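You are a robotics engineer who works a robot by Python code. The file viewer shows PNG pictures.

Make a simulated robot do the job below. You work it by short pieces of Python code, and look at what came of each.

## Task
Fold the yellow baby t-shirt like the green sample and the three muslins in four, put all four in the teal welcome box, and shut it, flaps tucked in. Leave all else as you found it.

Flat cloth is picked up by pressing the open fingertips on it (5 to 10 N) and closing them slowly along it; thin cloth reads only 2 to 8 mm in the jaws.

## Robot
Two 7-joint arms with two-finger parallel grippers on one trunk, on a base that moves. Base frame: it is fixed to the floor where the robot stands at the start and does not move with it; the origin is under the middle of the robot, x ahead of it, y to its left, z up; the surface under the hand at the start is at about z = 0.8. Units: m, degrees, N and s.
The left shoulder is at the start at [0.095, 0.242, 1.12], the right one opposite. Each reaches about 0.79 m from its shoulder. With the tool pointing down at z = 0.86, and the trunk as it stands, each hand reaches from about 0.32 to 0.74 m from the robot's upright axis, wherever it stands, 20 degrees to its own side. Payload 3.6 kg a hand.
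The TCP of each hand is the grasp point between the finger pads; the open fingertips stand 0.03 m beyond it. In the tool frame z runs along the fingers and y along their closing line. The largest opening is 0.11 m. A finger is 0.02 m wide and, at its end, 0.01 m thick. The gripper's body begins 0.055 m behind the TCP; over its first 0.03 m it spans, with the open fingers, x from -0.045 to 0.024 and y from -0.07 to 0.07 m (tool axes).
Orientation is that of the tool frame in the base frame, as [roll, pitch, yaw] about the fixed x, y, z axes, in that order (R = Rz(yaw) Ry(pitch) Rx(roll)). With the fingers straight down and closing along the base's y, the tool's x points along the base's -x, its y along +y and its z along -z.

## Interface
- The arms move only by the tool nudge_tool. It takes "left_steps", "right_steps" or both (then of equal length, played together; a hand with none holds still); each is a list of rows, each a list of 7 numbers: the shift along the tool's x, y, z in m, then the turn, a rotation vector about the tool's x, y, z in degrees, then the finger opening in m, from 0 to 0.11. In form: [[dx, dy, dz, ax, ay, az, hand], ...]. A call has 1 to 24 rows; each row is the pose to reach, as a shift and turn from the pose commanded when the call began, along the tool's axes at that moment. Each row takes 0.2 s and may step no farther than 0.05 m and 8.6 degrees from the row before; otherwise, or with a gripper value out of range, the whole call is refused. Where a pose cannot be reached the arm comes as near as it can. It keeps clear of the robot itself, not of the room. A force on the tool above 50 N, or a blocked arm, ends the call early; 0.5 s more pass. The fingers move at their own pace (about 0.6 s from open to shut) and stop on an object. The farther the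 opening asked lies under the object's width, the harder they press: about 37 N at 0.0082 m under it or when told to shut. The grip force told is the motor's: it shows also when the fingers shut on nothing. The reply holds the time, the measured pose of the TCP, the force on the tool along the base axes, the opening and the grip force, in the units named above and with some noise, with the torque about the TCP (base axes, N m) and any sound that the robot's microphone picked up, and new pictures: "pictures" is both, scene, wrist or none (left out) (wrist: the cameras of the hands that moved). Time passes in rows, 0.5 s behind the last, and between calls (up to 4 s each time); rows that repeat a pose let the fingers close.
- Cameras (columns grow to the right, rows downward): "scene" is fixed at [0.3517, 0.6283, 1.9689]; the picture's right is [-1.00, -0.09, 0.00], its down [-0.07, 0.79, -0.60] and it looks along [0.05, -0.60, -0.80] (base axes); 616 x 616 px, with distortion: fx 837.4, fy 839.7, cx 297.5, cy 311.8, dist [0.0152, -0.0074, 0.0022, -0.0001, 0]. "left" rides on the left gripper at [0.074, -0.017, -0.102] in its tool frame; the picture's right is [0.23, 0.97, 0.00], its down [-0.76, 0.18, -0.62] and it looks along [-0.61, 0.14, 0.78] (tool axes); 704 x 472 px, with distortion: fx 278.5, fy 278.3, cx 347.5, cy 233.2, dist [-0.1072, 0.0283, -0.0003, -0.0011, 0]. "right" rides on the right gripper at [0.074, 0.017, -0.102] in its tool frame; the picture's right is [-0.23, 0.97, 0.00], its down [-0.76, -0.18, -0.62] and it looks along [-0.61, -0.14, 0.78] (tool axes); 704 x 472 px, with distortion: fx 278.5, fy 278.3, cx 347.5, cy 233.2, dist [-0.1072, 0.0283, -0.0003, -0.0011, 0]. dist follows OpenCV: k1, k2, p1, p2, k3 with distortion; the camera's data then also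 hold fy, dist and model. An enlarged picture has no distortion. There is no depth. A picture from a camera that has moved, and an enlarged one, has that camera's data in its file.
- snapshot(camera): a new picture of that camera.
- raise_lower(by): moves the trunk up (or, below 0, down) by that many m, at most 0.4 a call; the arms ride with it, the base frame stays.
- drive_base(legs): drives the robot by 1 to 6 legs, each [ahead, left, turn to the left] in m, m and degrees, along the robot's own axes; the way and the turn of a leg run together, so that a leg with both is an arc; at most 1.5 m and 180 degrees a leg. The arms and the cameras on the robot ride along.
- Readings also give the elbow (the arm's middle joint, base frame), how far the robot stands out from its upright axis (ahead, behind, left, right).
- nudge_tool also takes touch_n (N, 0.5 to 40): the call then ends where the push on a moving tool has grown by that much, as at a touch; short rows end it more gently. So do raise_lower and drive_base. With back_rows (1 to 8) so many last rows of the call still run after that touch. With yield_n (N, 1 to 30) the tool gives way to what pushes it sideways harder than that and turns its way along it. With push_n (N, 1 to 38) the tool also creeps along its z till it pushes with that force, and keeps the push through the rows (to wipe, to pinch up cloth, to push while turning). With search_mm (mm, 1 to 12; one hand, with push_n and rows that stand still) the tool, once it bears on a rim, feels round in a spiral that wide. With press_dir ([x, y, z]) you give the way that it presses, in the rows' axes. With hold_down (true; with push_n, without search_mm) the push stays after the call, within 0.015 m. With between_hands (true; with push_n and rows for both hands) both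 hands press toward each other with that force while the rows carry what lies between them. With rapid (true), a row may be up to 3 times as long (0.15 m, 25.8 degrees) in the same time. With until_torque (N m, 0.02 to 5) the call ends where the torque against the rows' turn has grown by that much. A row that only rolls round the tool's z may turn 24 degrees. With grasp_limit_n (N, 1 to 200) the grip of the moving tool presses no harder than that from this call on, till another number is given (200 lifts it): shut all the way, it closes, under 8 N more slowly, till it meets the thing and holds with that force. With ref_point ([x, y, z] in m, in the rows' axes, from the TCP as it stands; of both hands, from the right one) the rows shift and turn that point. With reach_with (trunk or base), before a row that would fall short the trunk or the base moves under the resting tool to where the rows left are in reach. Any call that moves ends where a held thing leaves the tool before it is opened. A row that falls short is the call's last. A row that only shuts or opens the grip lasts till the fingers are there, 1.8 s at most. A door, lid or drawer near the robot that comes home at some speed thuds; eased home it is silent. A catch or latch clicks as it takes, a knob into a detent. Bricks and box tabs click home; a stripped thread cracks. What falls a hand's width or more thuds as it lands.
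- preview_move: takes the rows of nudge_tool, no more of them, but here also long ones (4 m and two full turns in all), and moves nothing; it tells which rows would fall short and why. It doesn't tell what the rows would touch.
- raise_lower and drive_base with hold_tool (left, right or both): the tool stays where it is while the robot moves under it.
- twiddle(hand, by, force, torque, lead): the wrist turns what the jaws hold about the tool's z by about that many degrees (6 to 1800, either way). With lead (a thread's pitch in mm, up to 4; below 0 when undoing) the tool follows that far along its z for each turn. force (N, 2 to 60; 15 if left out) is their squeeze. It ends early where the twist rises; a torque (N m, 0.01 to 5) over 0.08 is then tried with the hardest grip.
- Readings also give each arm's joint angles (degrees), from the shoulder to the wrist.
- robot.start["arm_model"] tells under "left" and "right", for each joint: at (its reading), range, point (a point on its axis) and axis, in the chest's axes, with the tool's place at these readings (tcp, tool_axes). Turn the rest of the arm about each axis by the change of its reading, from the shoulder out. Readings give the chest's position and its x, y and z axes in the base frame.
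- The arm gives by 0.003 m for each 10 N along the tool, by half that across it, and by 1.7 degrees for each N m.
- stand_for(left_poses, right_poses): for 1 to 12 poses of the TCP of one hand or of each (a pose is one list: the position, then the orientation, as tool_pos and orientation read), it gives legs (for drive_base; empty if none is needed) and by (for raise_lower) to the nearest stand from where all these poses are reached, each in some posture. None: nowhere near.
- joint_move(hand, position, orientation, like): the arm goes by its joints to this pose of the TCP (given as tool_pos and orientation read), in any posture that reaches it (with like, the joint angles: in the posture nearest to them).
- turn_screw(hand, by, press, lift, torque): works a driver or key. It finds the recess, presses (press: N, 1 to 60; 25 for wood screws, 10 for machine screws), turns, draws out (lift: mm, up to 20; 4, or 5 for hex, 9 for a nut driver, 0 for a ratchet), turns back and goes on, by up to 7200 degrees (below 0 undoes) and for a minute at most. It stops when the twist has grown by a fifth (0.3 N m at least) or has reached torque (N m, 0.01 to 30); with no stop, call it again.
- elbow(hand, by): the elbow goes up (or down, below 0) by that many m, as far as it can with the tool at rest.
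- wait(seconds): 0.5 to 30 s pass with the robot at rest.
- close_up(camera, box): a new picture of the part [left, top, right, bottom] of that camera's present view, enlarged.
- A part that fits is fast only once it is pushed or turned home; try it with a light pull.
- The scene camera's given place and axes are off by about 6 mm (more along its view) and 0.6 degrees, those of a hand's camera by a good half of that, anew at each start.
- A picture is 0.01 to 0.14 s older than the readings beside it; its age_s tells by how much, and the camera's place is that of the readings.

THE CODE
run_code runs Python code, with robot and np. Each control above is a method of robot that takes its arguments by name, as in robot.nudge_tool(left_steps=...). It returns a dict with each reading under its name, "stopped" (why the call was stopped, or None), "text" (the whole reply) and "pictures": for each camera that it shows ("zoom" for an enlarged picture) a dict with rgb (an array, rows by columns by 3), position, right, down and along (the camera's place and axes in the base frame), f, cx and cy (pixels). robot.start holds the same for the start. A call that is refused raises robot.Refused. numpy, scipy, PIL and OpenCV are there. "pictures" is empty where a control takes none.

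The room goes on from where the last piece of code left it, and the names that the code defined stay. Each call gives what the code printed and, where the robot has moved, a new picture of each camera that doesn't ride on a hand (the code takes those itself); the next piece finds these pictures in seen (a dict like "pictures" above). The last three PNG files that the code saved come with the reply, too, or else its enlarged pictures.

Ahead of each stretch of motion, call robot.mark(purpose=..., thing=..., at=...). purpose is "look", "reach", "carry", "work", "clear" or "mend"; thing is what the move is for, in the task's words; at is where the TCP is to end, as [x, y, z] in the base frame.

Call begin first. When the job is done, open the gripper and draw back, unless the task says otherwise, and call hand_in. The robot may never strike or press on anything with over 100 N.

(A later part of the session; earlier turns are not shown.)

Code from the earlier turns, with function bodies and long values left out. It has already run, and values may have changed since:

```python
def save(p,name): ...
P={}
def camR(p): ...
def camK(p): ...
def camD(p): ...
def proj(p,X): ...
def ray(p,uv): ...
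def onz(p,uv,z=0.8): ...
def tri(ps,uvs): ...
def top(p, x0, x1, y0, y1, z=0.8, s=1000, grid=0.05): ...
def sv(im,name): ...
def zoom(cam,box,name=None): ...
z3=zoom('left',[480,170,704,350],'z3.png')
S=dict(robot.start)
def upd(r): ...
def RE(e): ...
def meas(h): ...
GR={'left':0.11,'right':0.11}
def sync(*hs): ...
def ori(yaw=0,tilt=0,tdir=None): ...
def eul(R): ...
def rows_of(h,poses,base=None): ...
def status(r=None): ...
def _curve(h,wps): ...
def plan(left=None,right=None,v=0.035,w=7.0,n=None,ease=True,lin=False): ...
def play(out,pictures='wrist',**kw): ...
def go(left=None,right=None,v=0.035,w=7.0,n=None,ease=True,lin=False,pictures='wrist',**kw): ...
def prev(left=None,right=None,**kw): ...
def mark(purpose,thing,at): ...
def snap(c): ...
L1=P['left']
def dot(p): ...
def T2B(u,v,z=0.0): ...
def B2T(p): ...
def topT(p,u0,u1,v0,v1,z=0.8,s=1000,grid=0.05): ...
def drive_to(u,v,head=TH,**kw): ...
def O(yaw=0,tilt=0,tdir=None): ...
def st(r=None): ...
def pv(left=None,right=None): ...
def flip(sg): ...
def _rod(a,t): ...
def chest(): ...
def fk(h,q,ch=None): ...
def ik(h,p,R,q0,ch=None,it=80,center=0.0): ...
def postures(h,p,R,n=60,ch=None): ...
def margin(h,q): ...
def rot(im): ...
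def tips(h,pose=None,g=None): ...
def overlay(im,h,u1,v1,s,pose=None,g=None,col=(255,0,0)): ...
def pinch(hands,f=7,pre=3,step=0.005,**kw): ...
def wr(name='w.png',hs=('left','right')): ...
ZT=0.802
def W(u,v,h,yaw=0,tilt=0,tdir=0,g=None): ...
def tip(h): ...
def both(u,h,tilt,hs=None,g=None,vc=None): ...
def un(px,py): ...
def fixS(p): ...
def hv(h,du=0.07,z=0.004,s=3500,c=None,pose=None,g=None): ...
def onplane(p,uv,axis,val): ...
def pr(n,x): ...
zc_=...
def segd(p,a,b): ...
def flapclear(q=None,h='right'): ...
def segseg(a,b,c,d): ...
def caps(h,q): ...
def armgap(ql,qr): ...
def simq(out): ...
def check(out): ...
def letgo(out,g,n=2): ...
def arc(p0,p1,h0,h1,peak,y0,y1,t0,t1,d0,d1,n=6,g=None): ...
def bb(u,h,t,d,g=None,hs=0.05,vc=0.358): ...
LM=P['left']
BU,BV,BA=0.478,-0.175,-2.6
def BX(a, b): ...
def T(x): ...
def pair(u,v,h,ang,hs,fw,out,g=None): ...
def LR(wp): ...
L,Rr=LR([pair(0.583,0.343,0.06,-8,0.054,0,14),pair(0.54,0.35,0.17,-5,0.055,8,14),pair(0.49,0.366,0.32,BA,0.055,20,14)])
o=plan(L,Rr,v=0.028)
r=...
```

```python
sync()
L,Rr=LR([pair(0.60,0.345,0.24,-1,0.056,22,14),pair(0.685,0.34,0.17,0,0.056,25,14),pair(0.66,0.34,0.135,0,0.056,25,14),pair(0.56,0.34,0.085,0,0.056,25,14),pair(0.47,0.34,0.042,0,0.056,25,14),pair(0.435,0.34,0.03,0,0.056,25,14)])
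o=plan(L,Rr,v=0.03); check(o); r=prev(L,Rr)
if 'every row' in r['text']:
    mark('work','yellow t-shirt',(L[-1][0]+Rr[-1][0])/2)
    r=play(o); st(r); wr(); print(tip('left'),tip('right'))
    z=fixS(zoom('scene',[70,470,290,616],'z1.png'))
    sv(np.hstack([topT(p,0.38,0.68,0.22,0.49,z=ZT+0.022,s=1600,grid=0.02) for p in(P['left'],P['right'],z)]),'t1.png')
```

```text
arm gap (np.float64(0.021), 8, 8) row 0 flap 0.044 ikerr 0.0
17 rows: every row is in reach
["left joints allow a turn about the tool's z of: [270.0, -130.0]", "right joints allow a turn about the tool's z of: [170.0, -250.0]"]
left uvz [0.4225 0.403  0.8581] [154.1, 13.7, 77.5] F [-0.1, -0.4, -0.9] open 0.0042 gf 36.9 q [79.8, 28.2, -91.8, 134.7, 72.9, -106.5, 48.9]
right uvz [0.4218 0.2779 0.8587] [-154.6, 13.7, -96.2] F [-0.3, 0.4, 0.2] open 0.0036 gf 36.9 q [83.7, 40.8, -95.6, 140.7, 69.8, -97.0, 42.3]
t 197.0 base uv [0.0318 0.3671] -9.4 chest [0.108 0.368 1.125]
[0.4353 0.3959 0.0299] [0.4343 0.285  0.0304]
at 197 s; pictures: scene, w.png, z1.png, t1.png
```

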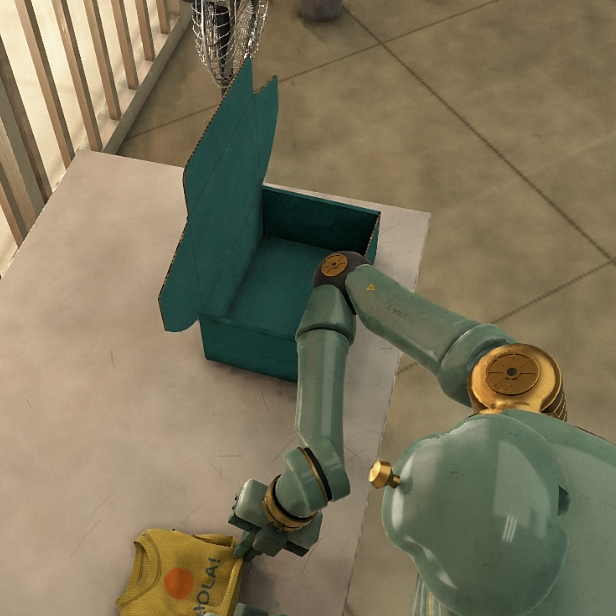

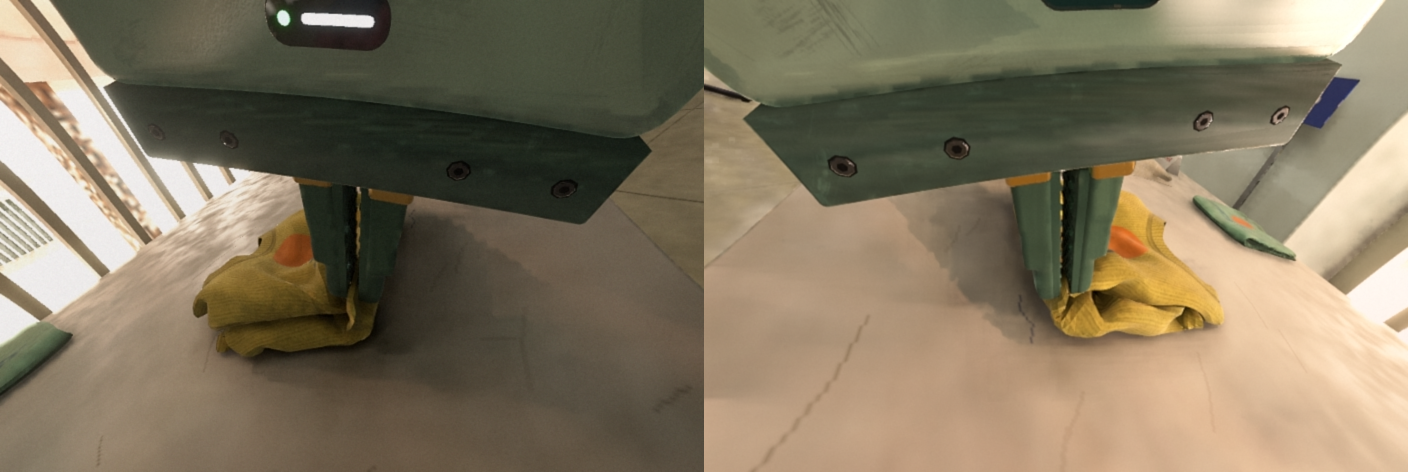

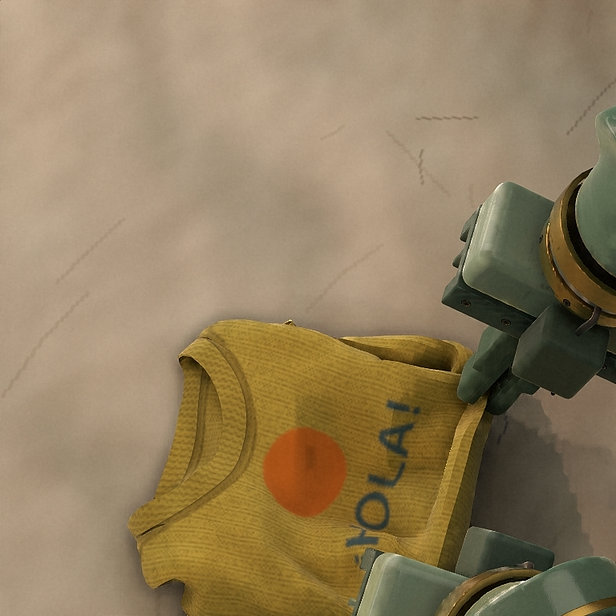

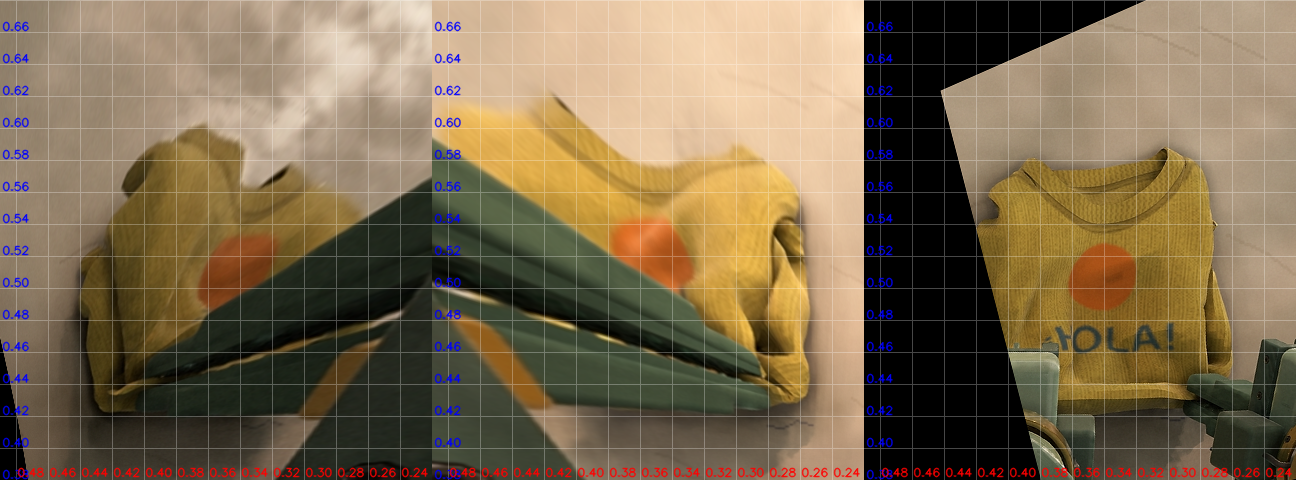

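```python
st()
a=zoom('left',[300,95,530,250]); b=zoom('right',[165,115,385,262]); sv(np.hstack([rot(a['rgb'])[:470],rot(b['rgb'])[:470]]),'z2.png')
c=zoom('scene',[105,505,265,616],'z1.png')
```

```text
left uvz [0.4225 0.403  0.8581] [154.1, 13.7, 77.5] F [-0.1, -0.4, -0.9] open 0.0042 gf 36.9 q [79.8, 28.2, -91.8, 134.7, 72.9, -106.5, 48.9]
right uvz [0.4218 0.2779 0.8587] [-154.6, 13.7, -96.2] F [-0.3, 0.4, 0.2] open 0.0036 gf 36.9 q [83.7, 40.8, -95.6, 140.7, 69.8, -97.0, 42.3]
t 197.0 base uv [0.0318 0.3671] -9.4 chest [0.108 0.368 1.125]
at 197 s; pictures: z2.png, z1.png
```

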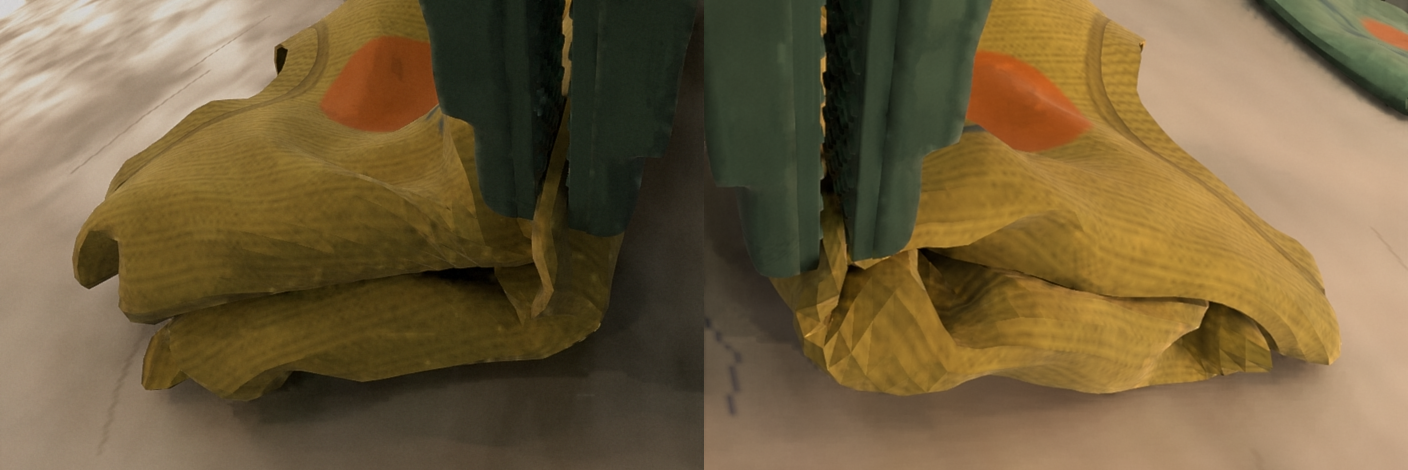

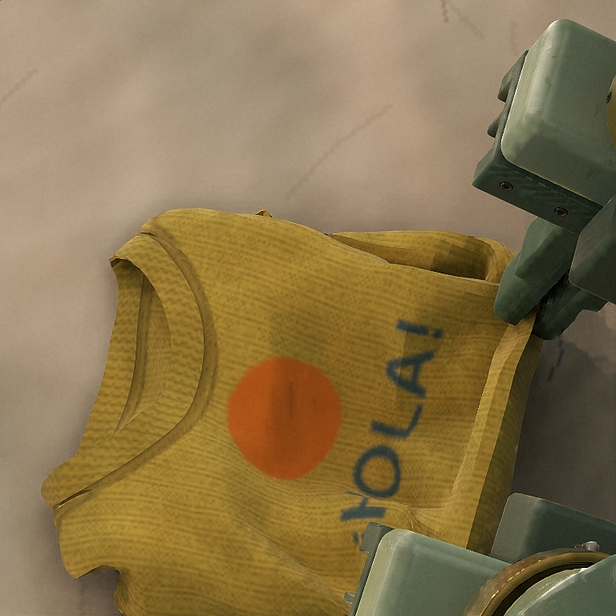

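```python
L,Rr=LR([pair(0.45,0.345,0.10,-1,0.056,24,14),pair(0.475,0.355,0.20,-2,0.056,22,14),pair(0.48,0.366,0.32,BA,0.056,20,14)])
o=plan(L,Rr,v=0.028); check(o)
mark('carry','yellow t-shirt',W(*BX(-0.07,0),0.045)[0])
r=play(o); wr('w0.png')
r=drive_to(0.03,-0.165); st(r); snap('left'); snap('right'); wr(); print(tip('left'),tip('right'))
```

```text
arm gap (np.float64(0.022), 8, 8) row 0 flap 0.137 ikerr 0.0
left uvz [ 0.4731 -0.0907  1.1493] [159.4, 13.6, 76.0] F [-0.6, -0.1, -1.1] open 0.0042 gf 37.3 q [121.0, 31.0, -70.8, 115.3, 135.7, -113.2, 32.5]
right uvz [ 0.4689 -0.2165  1.1496] [-159.5, 14.0, -98.9] F [-0.3, 0.4, 0.0] open 0.0036 gf 36.6 q [127.7, 32.8, -77.7, 117.0, 135.3, -107.1, 35.0]
t 204.7 base uv [ 0.033  -0.1577] -8.7 chest [ 0.11  -0.154  1.125]
[ 0.4831 -0.0982  0.32  ] [ 0.4794 -0.2096  0.3203]
at 205 s; pictures: scene, w0.png, w.png
```

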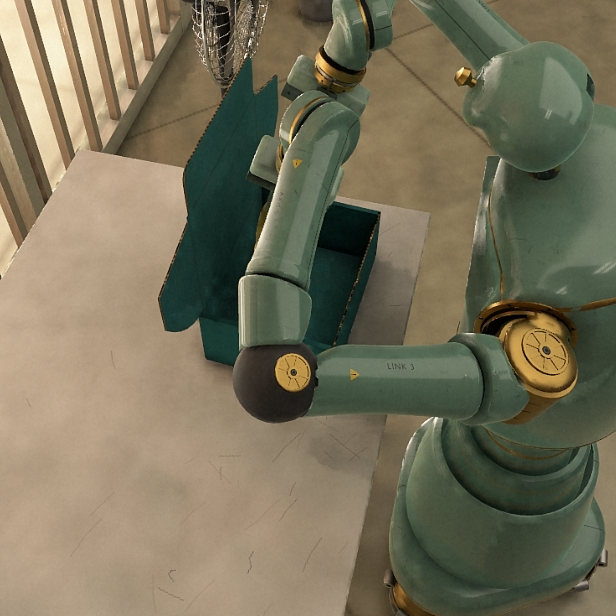

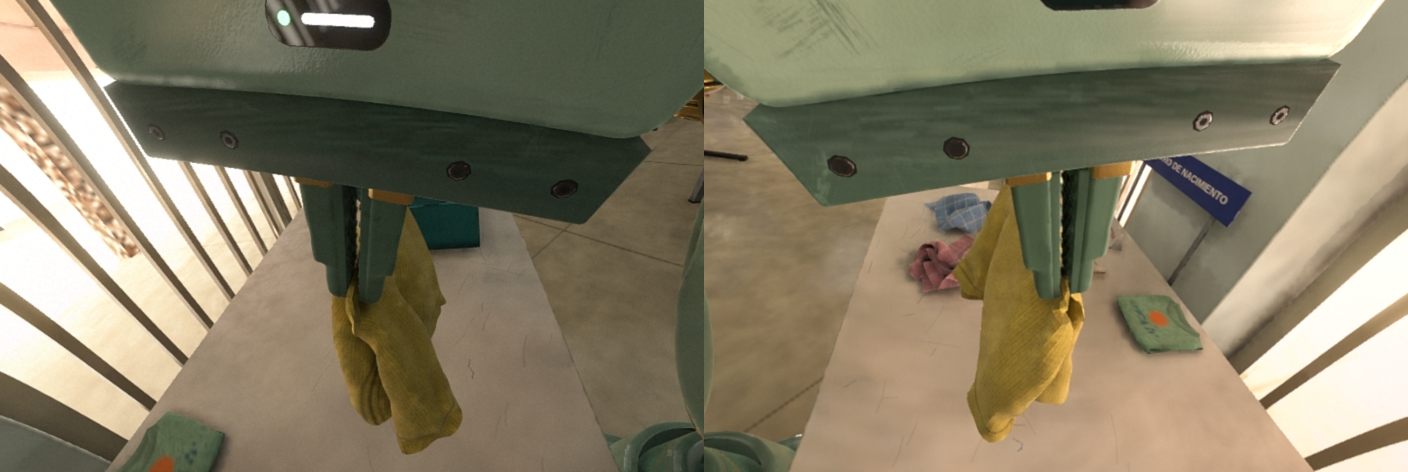

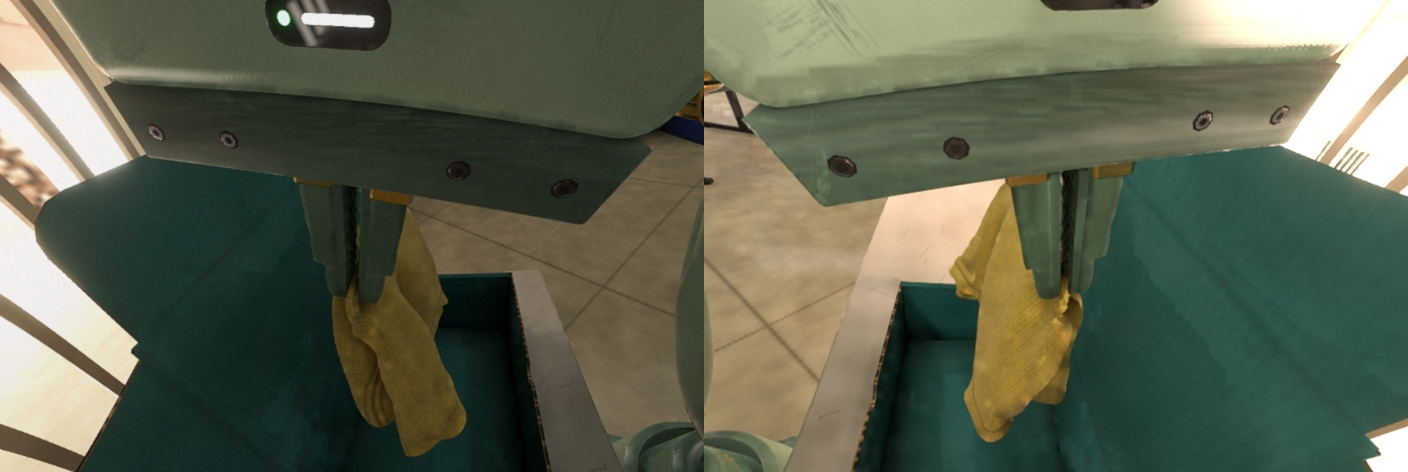

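```python
BLv=P['left']; BRv=P['right']
sv(np.hstack([topT(P[h],0.32,0.66,-0.38,0.04,z=ZT+0.117,s=1500,grid=0.02) for h in('left','right')]),'t1.png')
for a,b,n in(((447,303),(990-704,440),'right hem corner'),((462,425),(955-704,272),'left hem corner')):
    X,e=tri([P['left'],P['right']],[un(*a),un(*b)]); print(n,T(X),e)
print('FR rim L',T(onz(P['left'],un(513,273),ZT+0.117)),'FL rim R',T(onz(P['right'],un(901-704,283),ZT+0.117)))
```

```text
right hem corner [ 0.454 -0.227  0.157] [0.0069, 0.0069]
left hem corner [ 0.436 -0.074  0.203] [0.0, 0.0]
FR rim L [ 0.358 -0.311  0.117] FL rim R [ 0.37  -0.003  0.117]
at 205 s; pictures: t1.png
```

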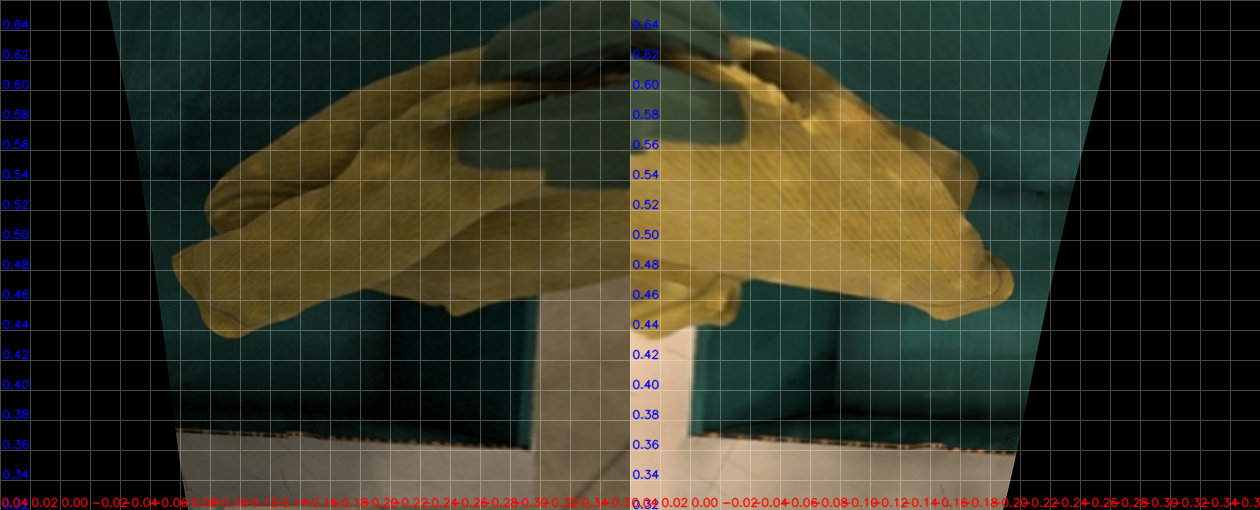

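```python
zl=zoom('left',[110,0,260,210]); zr=zoom('right',[450,0,600,210])
sv(np.hstack([topT(p,0.34,0.40,-0.26,-0.06,z=ZT+0.12,s=3400,grid=0.02) for p in(zl,zr)]),'t1.png')
sv(np.hstack([rot(zl['rgb']),rot(zr['rgb'])]),'z2.png')
```

```text
at 205 s; pictures: t1.png, z2.png
```

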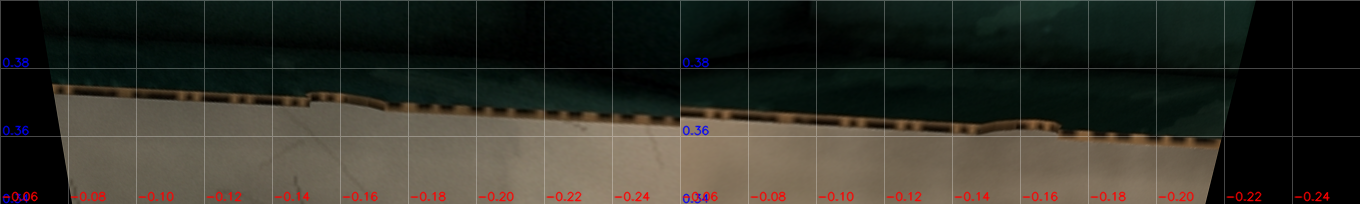

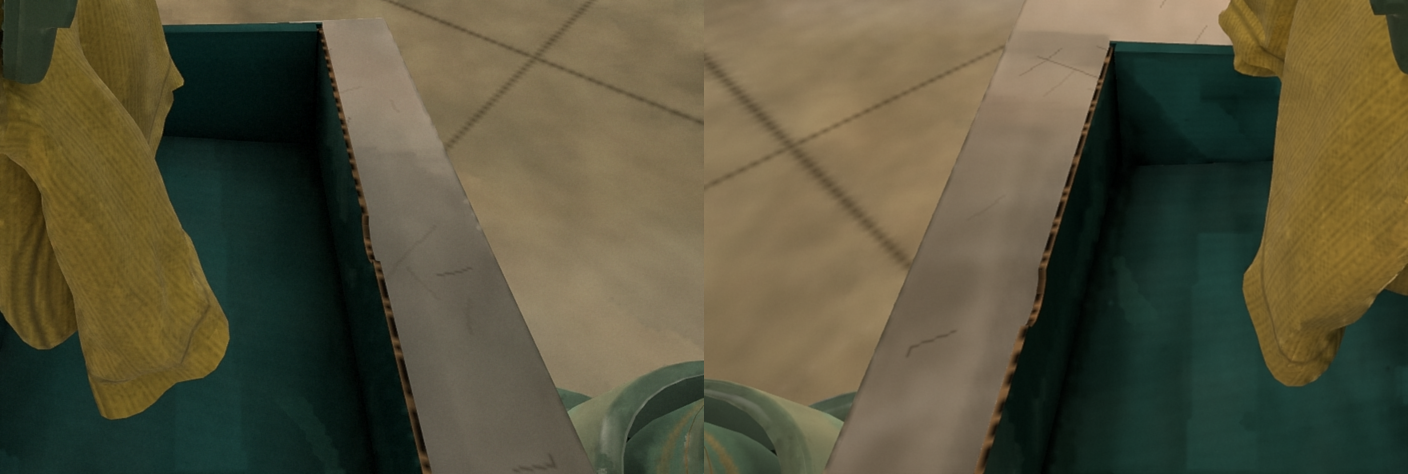

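```python
BU,BV=0.473,-0.166
def bp(a,h,fw,hs=0.056,out=14,g=None,b=0): return pair(*BX(a,b),h,BA,hs,fw,out,g)
L,Rr=LR([bp(0.05,0.25,30),bp(0.082,0.175,35),bp(0.078,0.145,34),bp(0.045,0.115,26),bp(-0.005,0.083,12),bp(-0.055,0.056,0),bp(-0.072,0.049,-4)])
o=plan(L,Rr,v=0.026); check(o); r=prev(L,Rr)
print([np.round(B2T(fk('left',q['left'])[2][3]),2).tolist() for q,e in simq(o)][::3])
if 'every row' in r['text']:
    mark('carry','yellow t-shirt',(L[-1][0]+Rr[-1][0])/2)
    r=play(o); st(r); wr(); print(tip('left'),tip('right'))
    z=fixS(zoom('scene',[170,170,400,400],'z1.png'))
```

```text
arm gap (np.float64(0.02), 8, 8) row 6 flap 0.219 ikerr 0.0
12 rows: every row is in reach
[[0.39, 0.23, 1.21], [0.41, 0.22, 1.15], [0.41, 0.22, 1.09], [0.4, 0.23, 1.06], [0.39, 0.23, 1.05]]
["left joints allow a turn about the tool's z of: [230.0, -150.0]", "right joints allow a turn about the tool's z of: [150.0, -210.0]"]
left uvz [ 0.406  -0.0997  0.8796] [-176.2, 14.2, 78.4] F [0.0, 0.2, -0.6] open 0.0036 gf 36.9 q [84.6, 32.4, -83.6, 124.5, 110.5, -98.2, 27.2]
right uvz [ 0.3998 -0.2248  0.8802] [175.9, 14.1, -102.5] F [0.0, 0.0, 0.1] open 0.0034 gf 37.2 q [91.4, 37.7, -91.1, 129.0, 108.0, -89.4, 30.7]
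t 209.3 base uv [ 0.0331 -0.1574] -8.7 chest [ 0.109 -0.154  1.126]
[ 0.4038 -0.1069  0.0486] [ 0.3981 -0.2174  0.0492]
at 209 s; pictures: scene, w.png, z1.png
```

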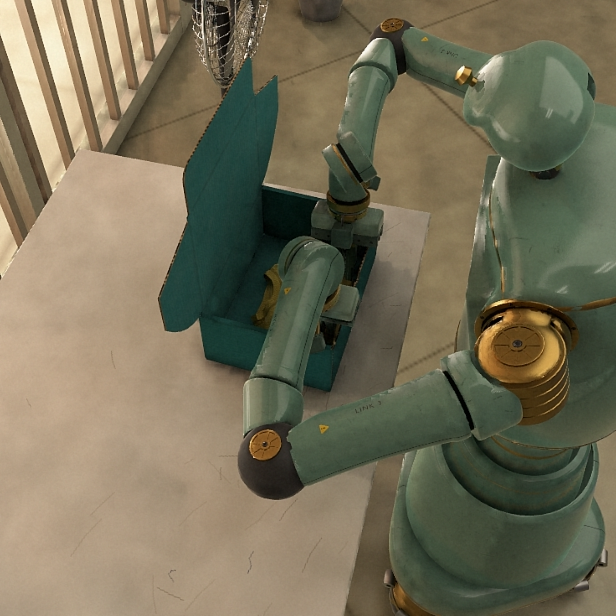

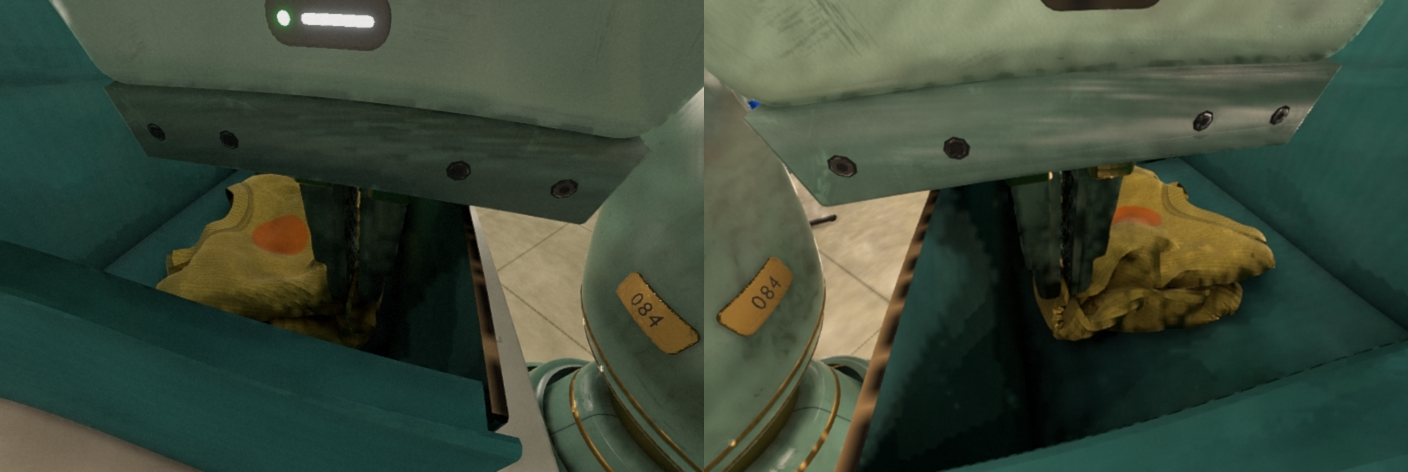

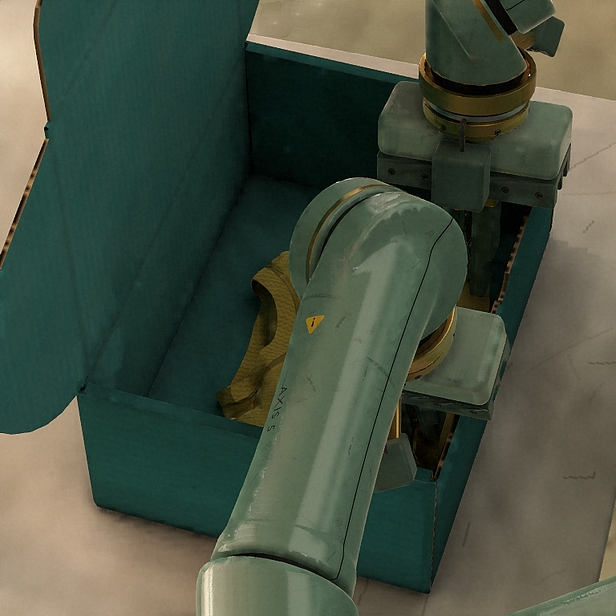

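```python
GR['left']=GR['right']=0.02
L,Rr=LR([bp(-0.068,0.09,-2,0.062,g=0.02),bp(-0.05,0.17,0,0.085,12),bp(-0.03,0.22,0,0.11,8)])
o=letgo(plan(L,Rr,v=0.03),0.02,3); check(o)
mark('clear','yellow t-shirt',L[-1][0])
r=play(o); st(r); wr()
z=fixS(zoom('scene',[170,170,400,400],'z1.png'))
sv(np.hstack([topT(p,0.34,0.62,-0.33,0.0,z=ZT+0.028,s=1800,grid=0.02) for p in(P['left'],P['right'])]),'t1.png')
```

```text
arm gap (np.float64(0.024), 8, 8) row 0 flap 0.247 ikerr 0.0
["left joints allow a turn about the tool's z of: [230.0, -190.0]", "right joints allow a turn about the tool's z of: [190.0, -240.0]"]
left uvz [ 0.4482 -0.0509  1.0512] [-179.8, 8.2, 78.3] F [0.1, 0.0, -0.8] open 0.0198 gf 0.2 q [113.2, 36.2, -79.3, 117.5, 145.1, -113.6, 28.3]
right uvz [ 0.4375 -0.2785  1.0519] [179.9, 8.2, -102.0] F [-0.3, -0.1, 0.0] open 0.0203 gf 0.2 q [119.2, 42.8, -85.0, 122.7, 144.9, -107.8, 29.3]
t 212.2 base uv [ 0.0331 -0.1574] -8.7 chest [ 0.11  -0.154  1.124]
at 212 s; pictures: scene, w.png, z1.png, t1.png
```

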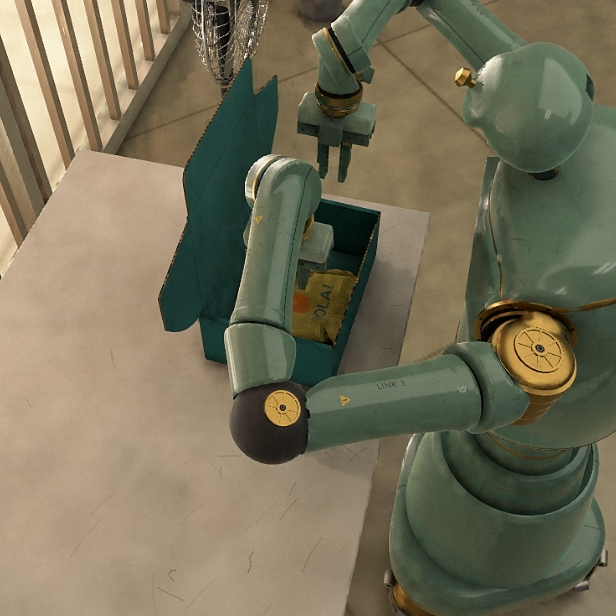

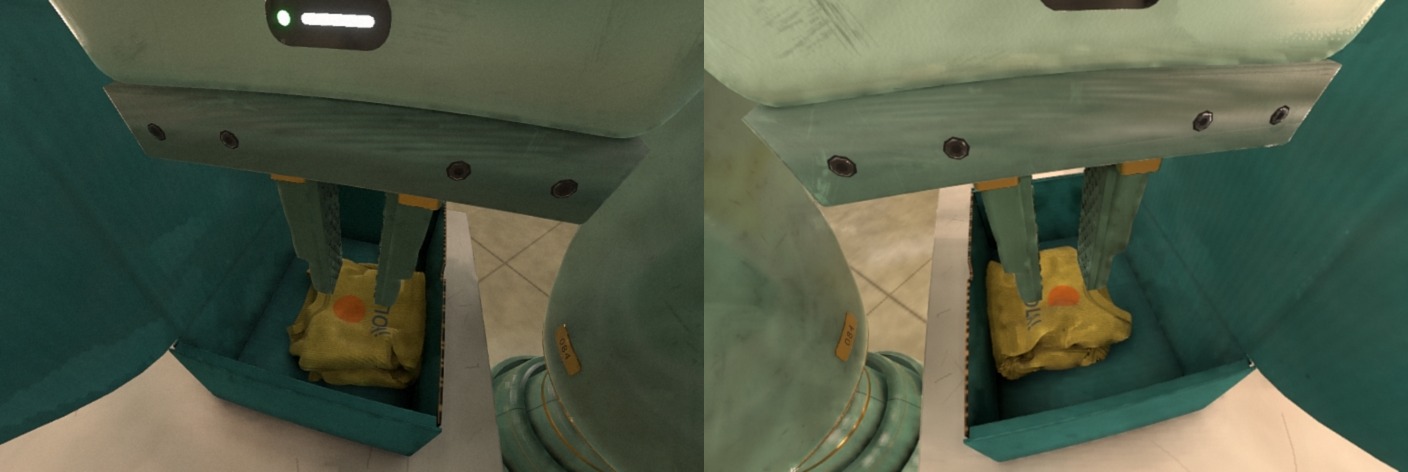

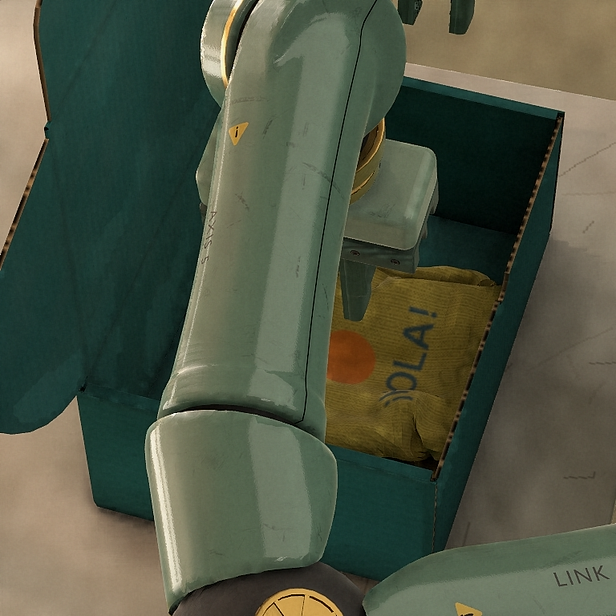

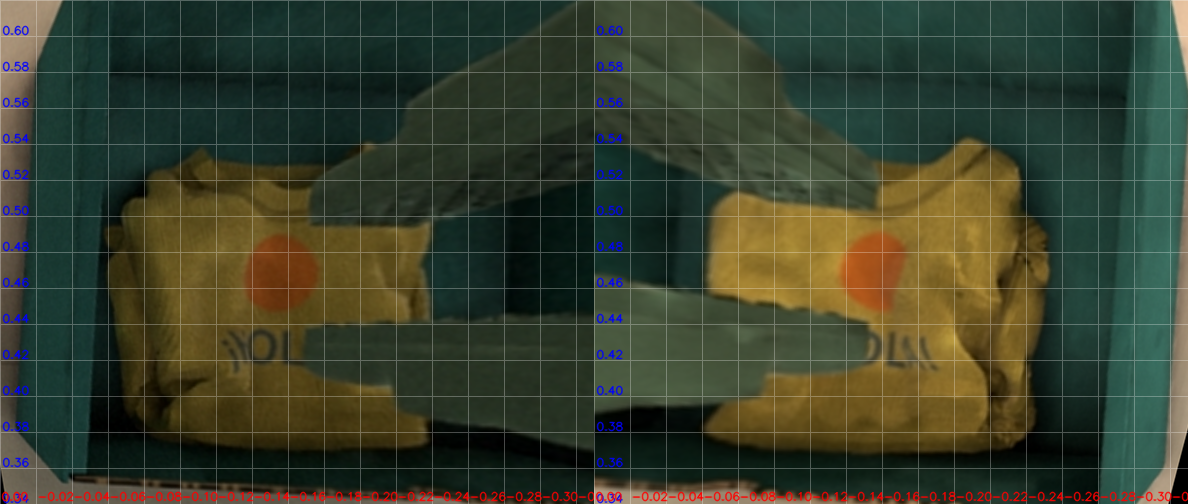

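```python
zl=zoom('left',[250,65,440,225]); zr=zoom('right',[260,75,440,235])
def gam(im,g=0.65): return (255*(im/255.)**g).astype(np.uint8)
sv(gam(np.hstack([rot(zl['rgb'])[:472],rot(zr['rgb'])[:472]])),'z2.png')
sv(gam(np.hstack([topT(p,0.35,0.57,-0.28,-0.03,z=ZT+0.02,s=2600,grid=0.02) for p in(zl,zr)])),'t1.png')
print(T(zl['position']),T(zr['position']))
```

```text
[0.435 0.038 0.34 ] [ 0.417 -0.365  0.34 ]
at 212 s; pictures: z2.png, t1.png
```

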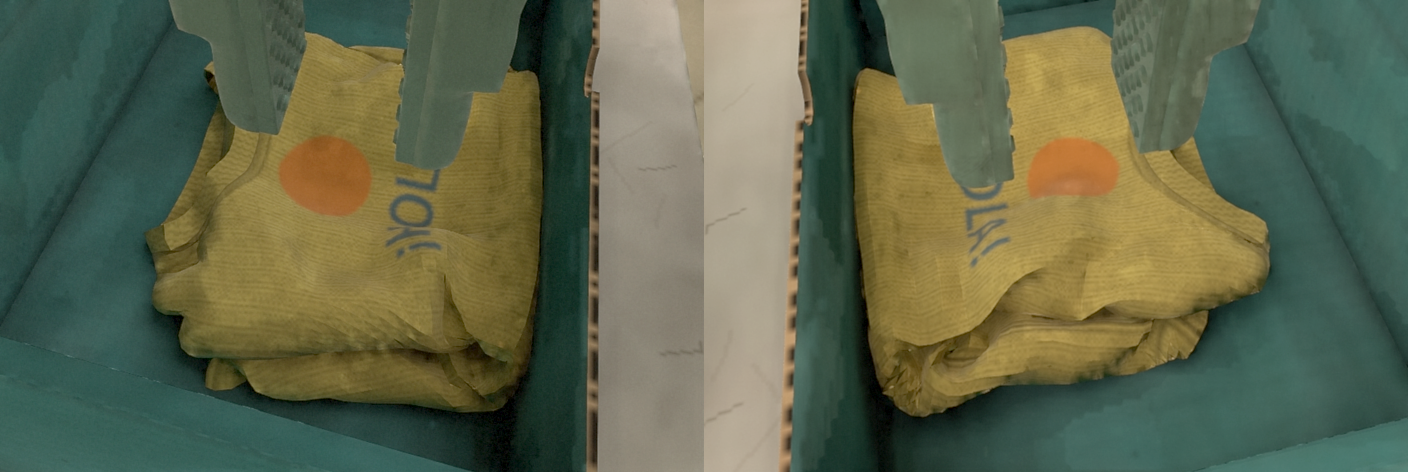

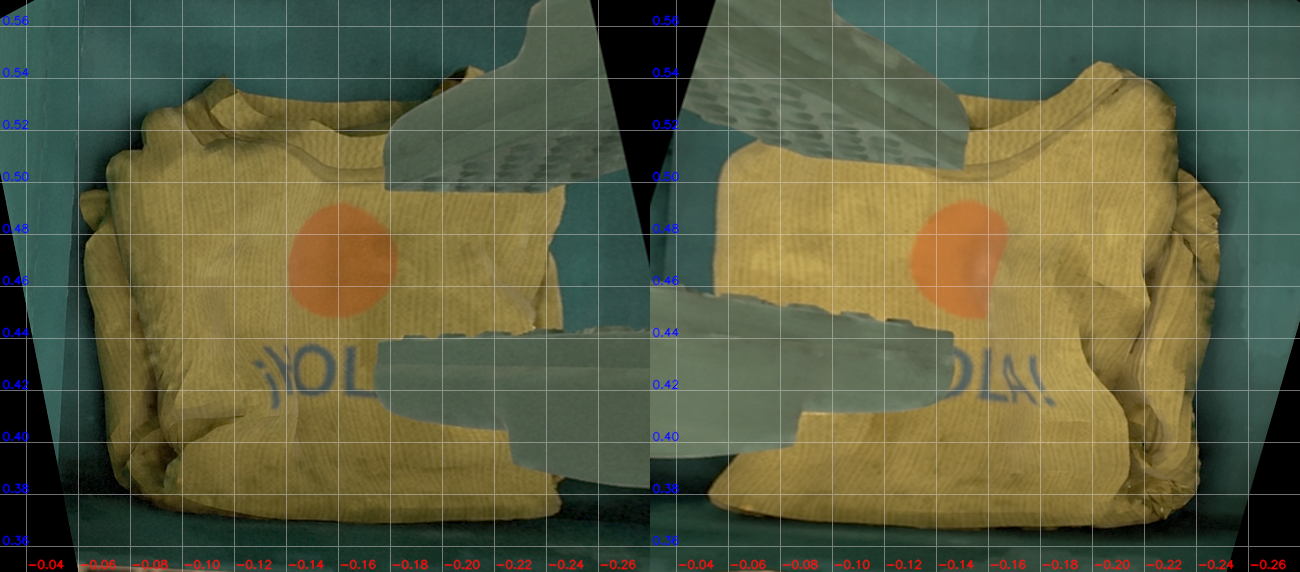

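```python
def sq(u,h,vl,vr,out,g=0.045):
    return W(u,vl,h,-90+BA,out,-90+BA,g),W(u-0.008,vr,h,90+BA,out,90+BA,g)
L,Rr=LR([sq(0.462,0.12,-0.052,-0.268,-4),sq(0.462,0.05,-0.048,-0.268,-7),sq(0.462,0.011,-0.048,-0.268,-7),sq(0.462,0.010,-0.075,-0.240,0),sq(0.476,0.010,-0.077,-0.238,0),sq(0.476,0.012,-0.064,-0.251,-3),sq(0.47,0.10,-0.058,-0.26,-2),sq(0.45,0.22,-0.045,-0.28,6)])
o=plan(L,Rr,v=0.03,lin=True); 
# slow the squeeze itself
o1=plan(L[:3],Rr[:3],v=0.03); check(o); r=prev(L,Rr)
if 'every row' in r['text']:
    mark('work','yellow t-shirt',L[3][0])
    r=play(o1); print(S['left_wrist_force'],S['right_wrist_force']); wr('w0.png')
    r=go(L[3:5],Rr[3:5],v=0.012,lin=True); print(S['left_wrist_force'],S['right_wrist_force'])
    mark('clear','yellow t-shirt',L[-1][0])
    r=go(L[5:],Rr[5:],v=0.03); st(r)
    zl=zoom('left',[250,65,440,225]); zr=zoom('right',[260,75,440,235])
    sv(gam(np.hstack([rot(zl['rgb'])[:472],rot(zr['rgb'])[:472]])),'z2.png')
    sv(gam(np.hstack([topT(p,0.35,0.57,-0.28,-0.03,z=ZT+0.02,s=2600,grid=0.02) for p in(zl,zr)])),'t1.png')
```

```text
arm gap (np.float64(0.011), 8, 8) row 8 flap 0.196 ikerr 0.0
15 rows: every row is in reach
[-0.2, 0.2, -0.4] [-0.3, 0.0, 0.4]
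[-0.8, 0.2, -0.2] [-0.3, -0.1, -0.1]
["left joints allow a turn about the tool's z of: [230.0, -190.0]", "right joints allow a turn about the tool's z of: [190.0, -230.0]"]
left uvz [ 0.4503 -0.042   1.0515] [179.8, 6.1, 77.9] F [-0.4, -0.2, -0.7] open 0.0447 gf 0.1 q [114.0, 36.7, -80.2, 117.4, 145.9, -115.7, 28.3]
right uvz [ 0.4421 -0.2827  1.0517] [-179.9, 6.0, -101.7] F [-0.3, 0.0, 0.0] open 0.0434 gf 0.0 q [120.2, 42.2, -86.5, 121.6, 145.6, -109.6, 29.3]
t 218.2 base uv [ 0.0331 -0.1574] -8.7 chest [ 0.11  -0.153  1.125]
at 218 s; pictures: scene, w0.png, z2.png, t1.png
```

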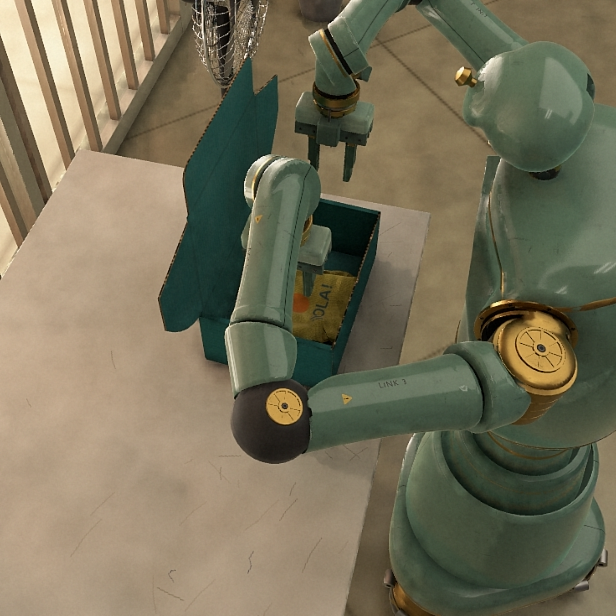

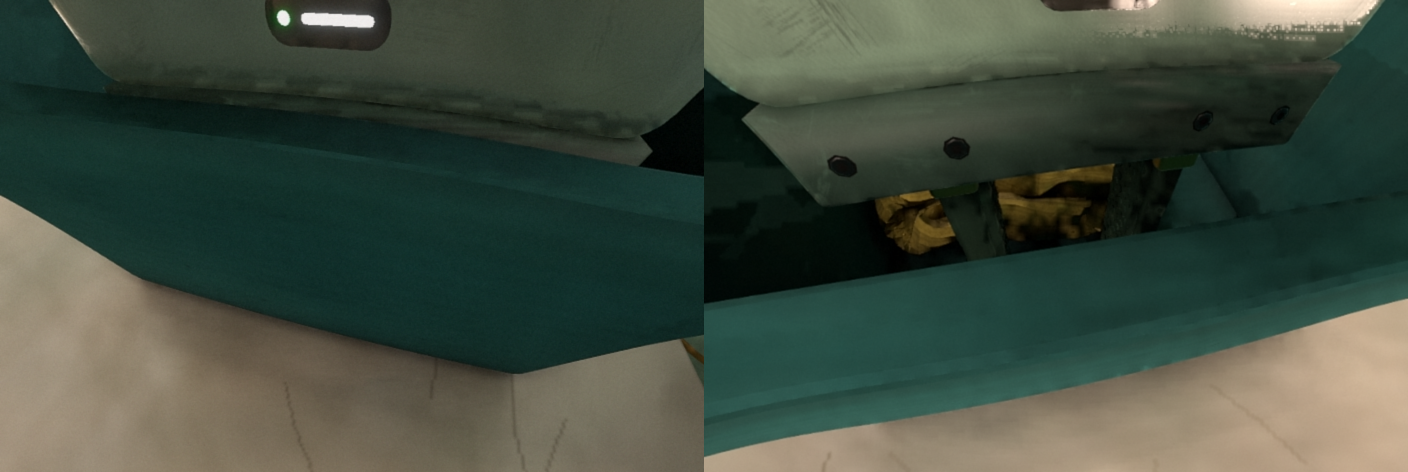

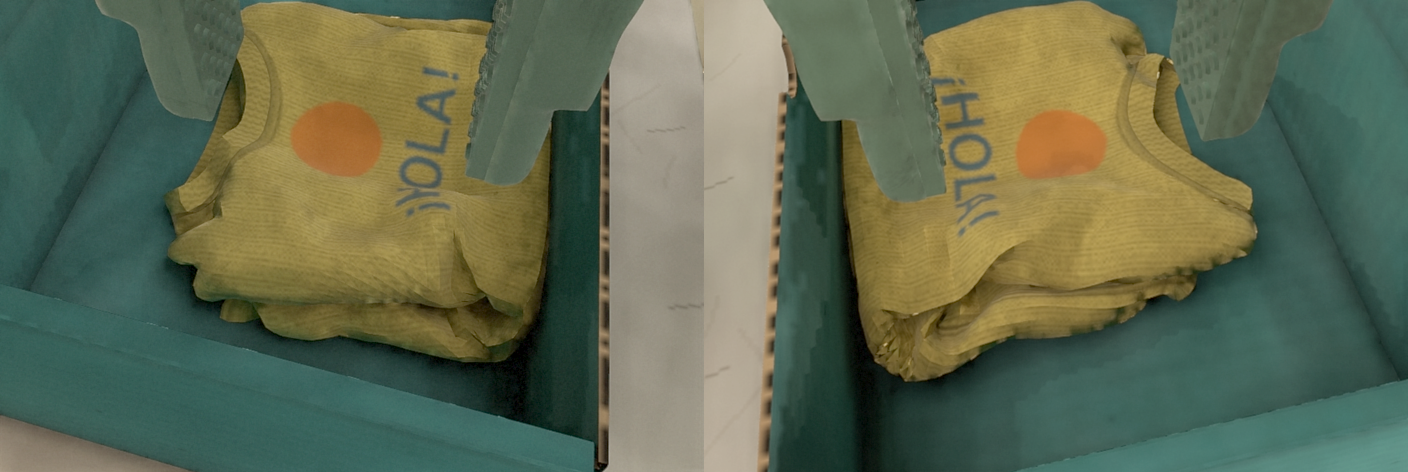

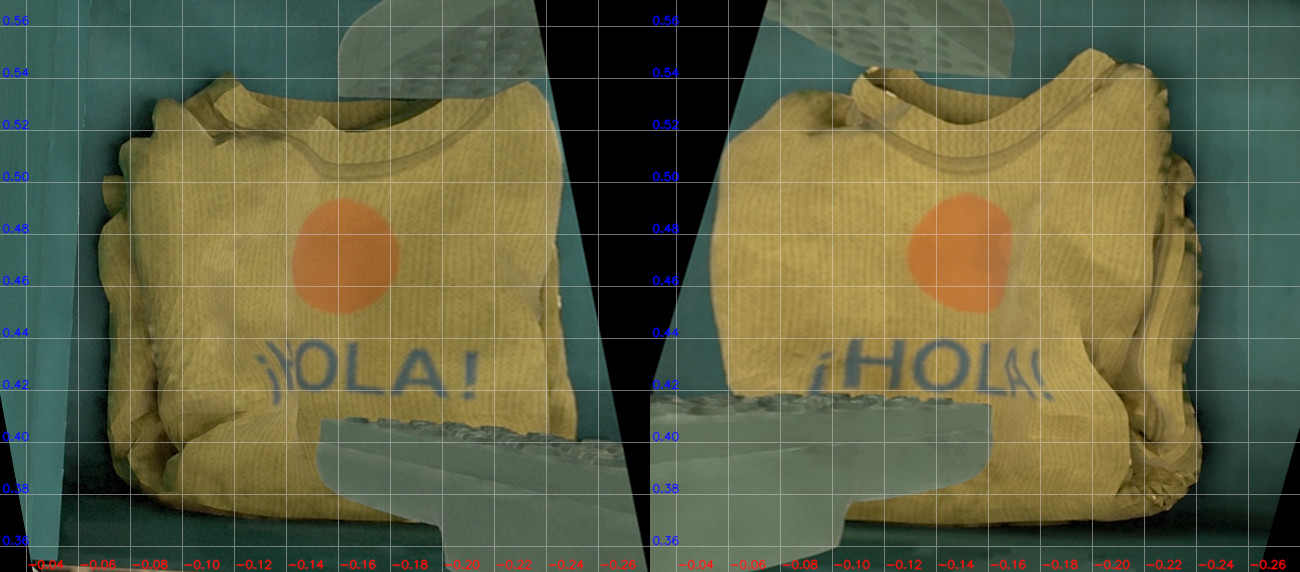

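```python
zc3=dict(zc_) 
ims=[topT(p,0.33,0.63,0.56,0.86,z=ZT+0.012,s=2000,grid=0.02) for p in (z3,LM)]
sv(np.hstack(ims),'t1.png')
sv(np.hstack([topT(L1,0.33,0.63,0.56,1.0,z=ZT+0.012,s=1600,grid=0.02),topT(z3,0.33,0.63,0.72,1.02,z=ZT+0.012,s=1600,grid=0.02)]),'t2.png')
```

```text
at 218 s; pictures: t1.png, t2.png
```

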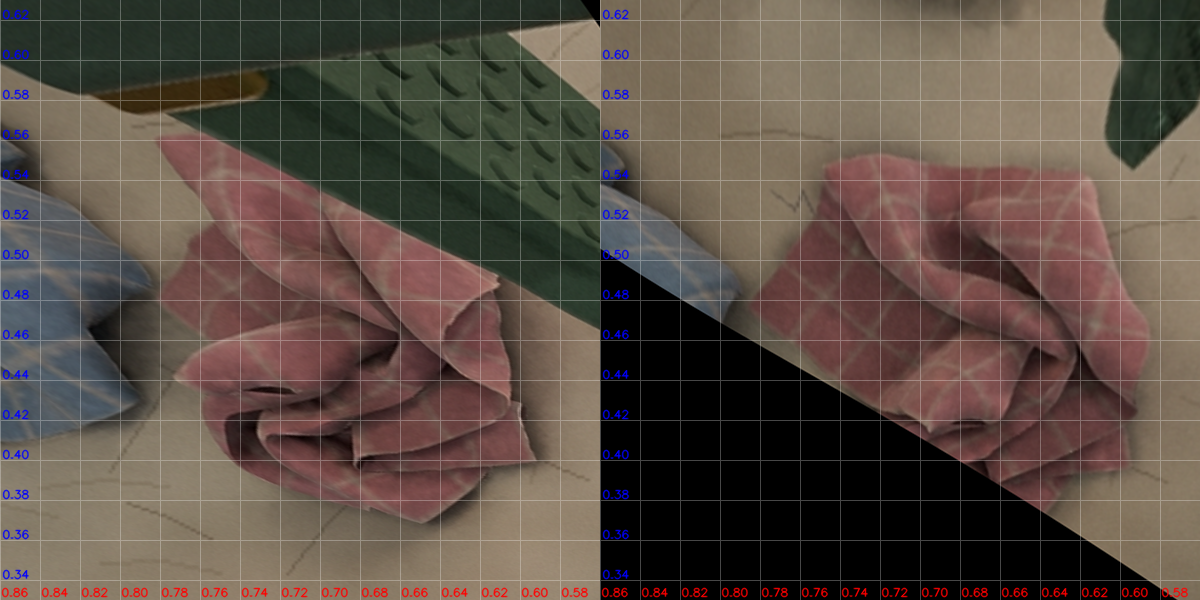

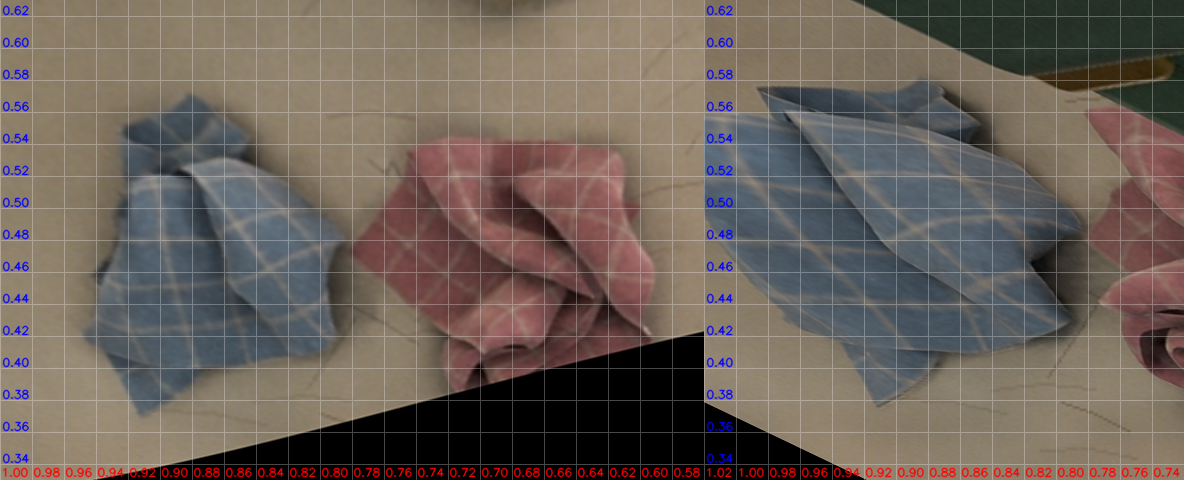

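```python
mark('reach','red muslin',T2B(0.477,0.77,0.835))
r=drive_to(0.03,0.60); st(r); snap('left'); snap('right'); wr()
def zoomat(cam,c,rad,name=None):
    p=P[cam]; pts=np.array([T2B(c[0]+du,c[1]+dv,ZT+(c[2] if len(c)>2 else 0.01)) for du in(-rad,rad) for dv in(-rad,rad)])
    uv=proj(p,pts); Hh,Ww=p['rgb'].shape[:2]
    x0,y0=np.maximum(uv.min(0),0); x1,y1=np.minimum(uv.max(0),[Ww,Hh])
    return zoom(cam,[x0,y0,x1,y1],name)
A=zoomat('left',(0.46,0.69),0.11); B=zoomat('right',(0.46,0.69),0.11)
sv(gam(np.hstack([rot(A['rgb']),rot(B['rgb'])]),0.8),'z2.png')
sv(gam(np.hstack([topT(p,0.34,0.58,0.56,0.82,z=ZT+0.004,s=2600,grid=0.02) for p in(A,B)]),0.8),'t1.png')
```

```text
left uvz [0.4445 0.7149 1.0508] [179.8, 6.1, 77.9] F [-0.2, 0.6, -0.2] open 0.0447 gf 0.0 q [113.9, 36.6, -80.3, 117.3, 145.9, -115.7, 28.3]
right uvz [0.4353 0.4746 1.052 ] [-179.9, 5.9, -101.8] F [-0.3, 0.0, -0.1] open 0.0434 gf 0.1 q [120.3, 42.0, -86.6, 121.6, 145.7, -109.6, 29.4]
t 222.5 base uv [0.0302 0.6039] -8.9 chest [0.104 0.604 1.125]
at 222 s; pictures: scene, w.png, z2.png, t1.png
```

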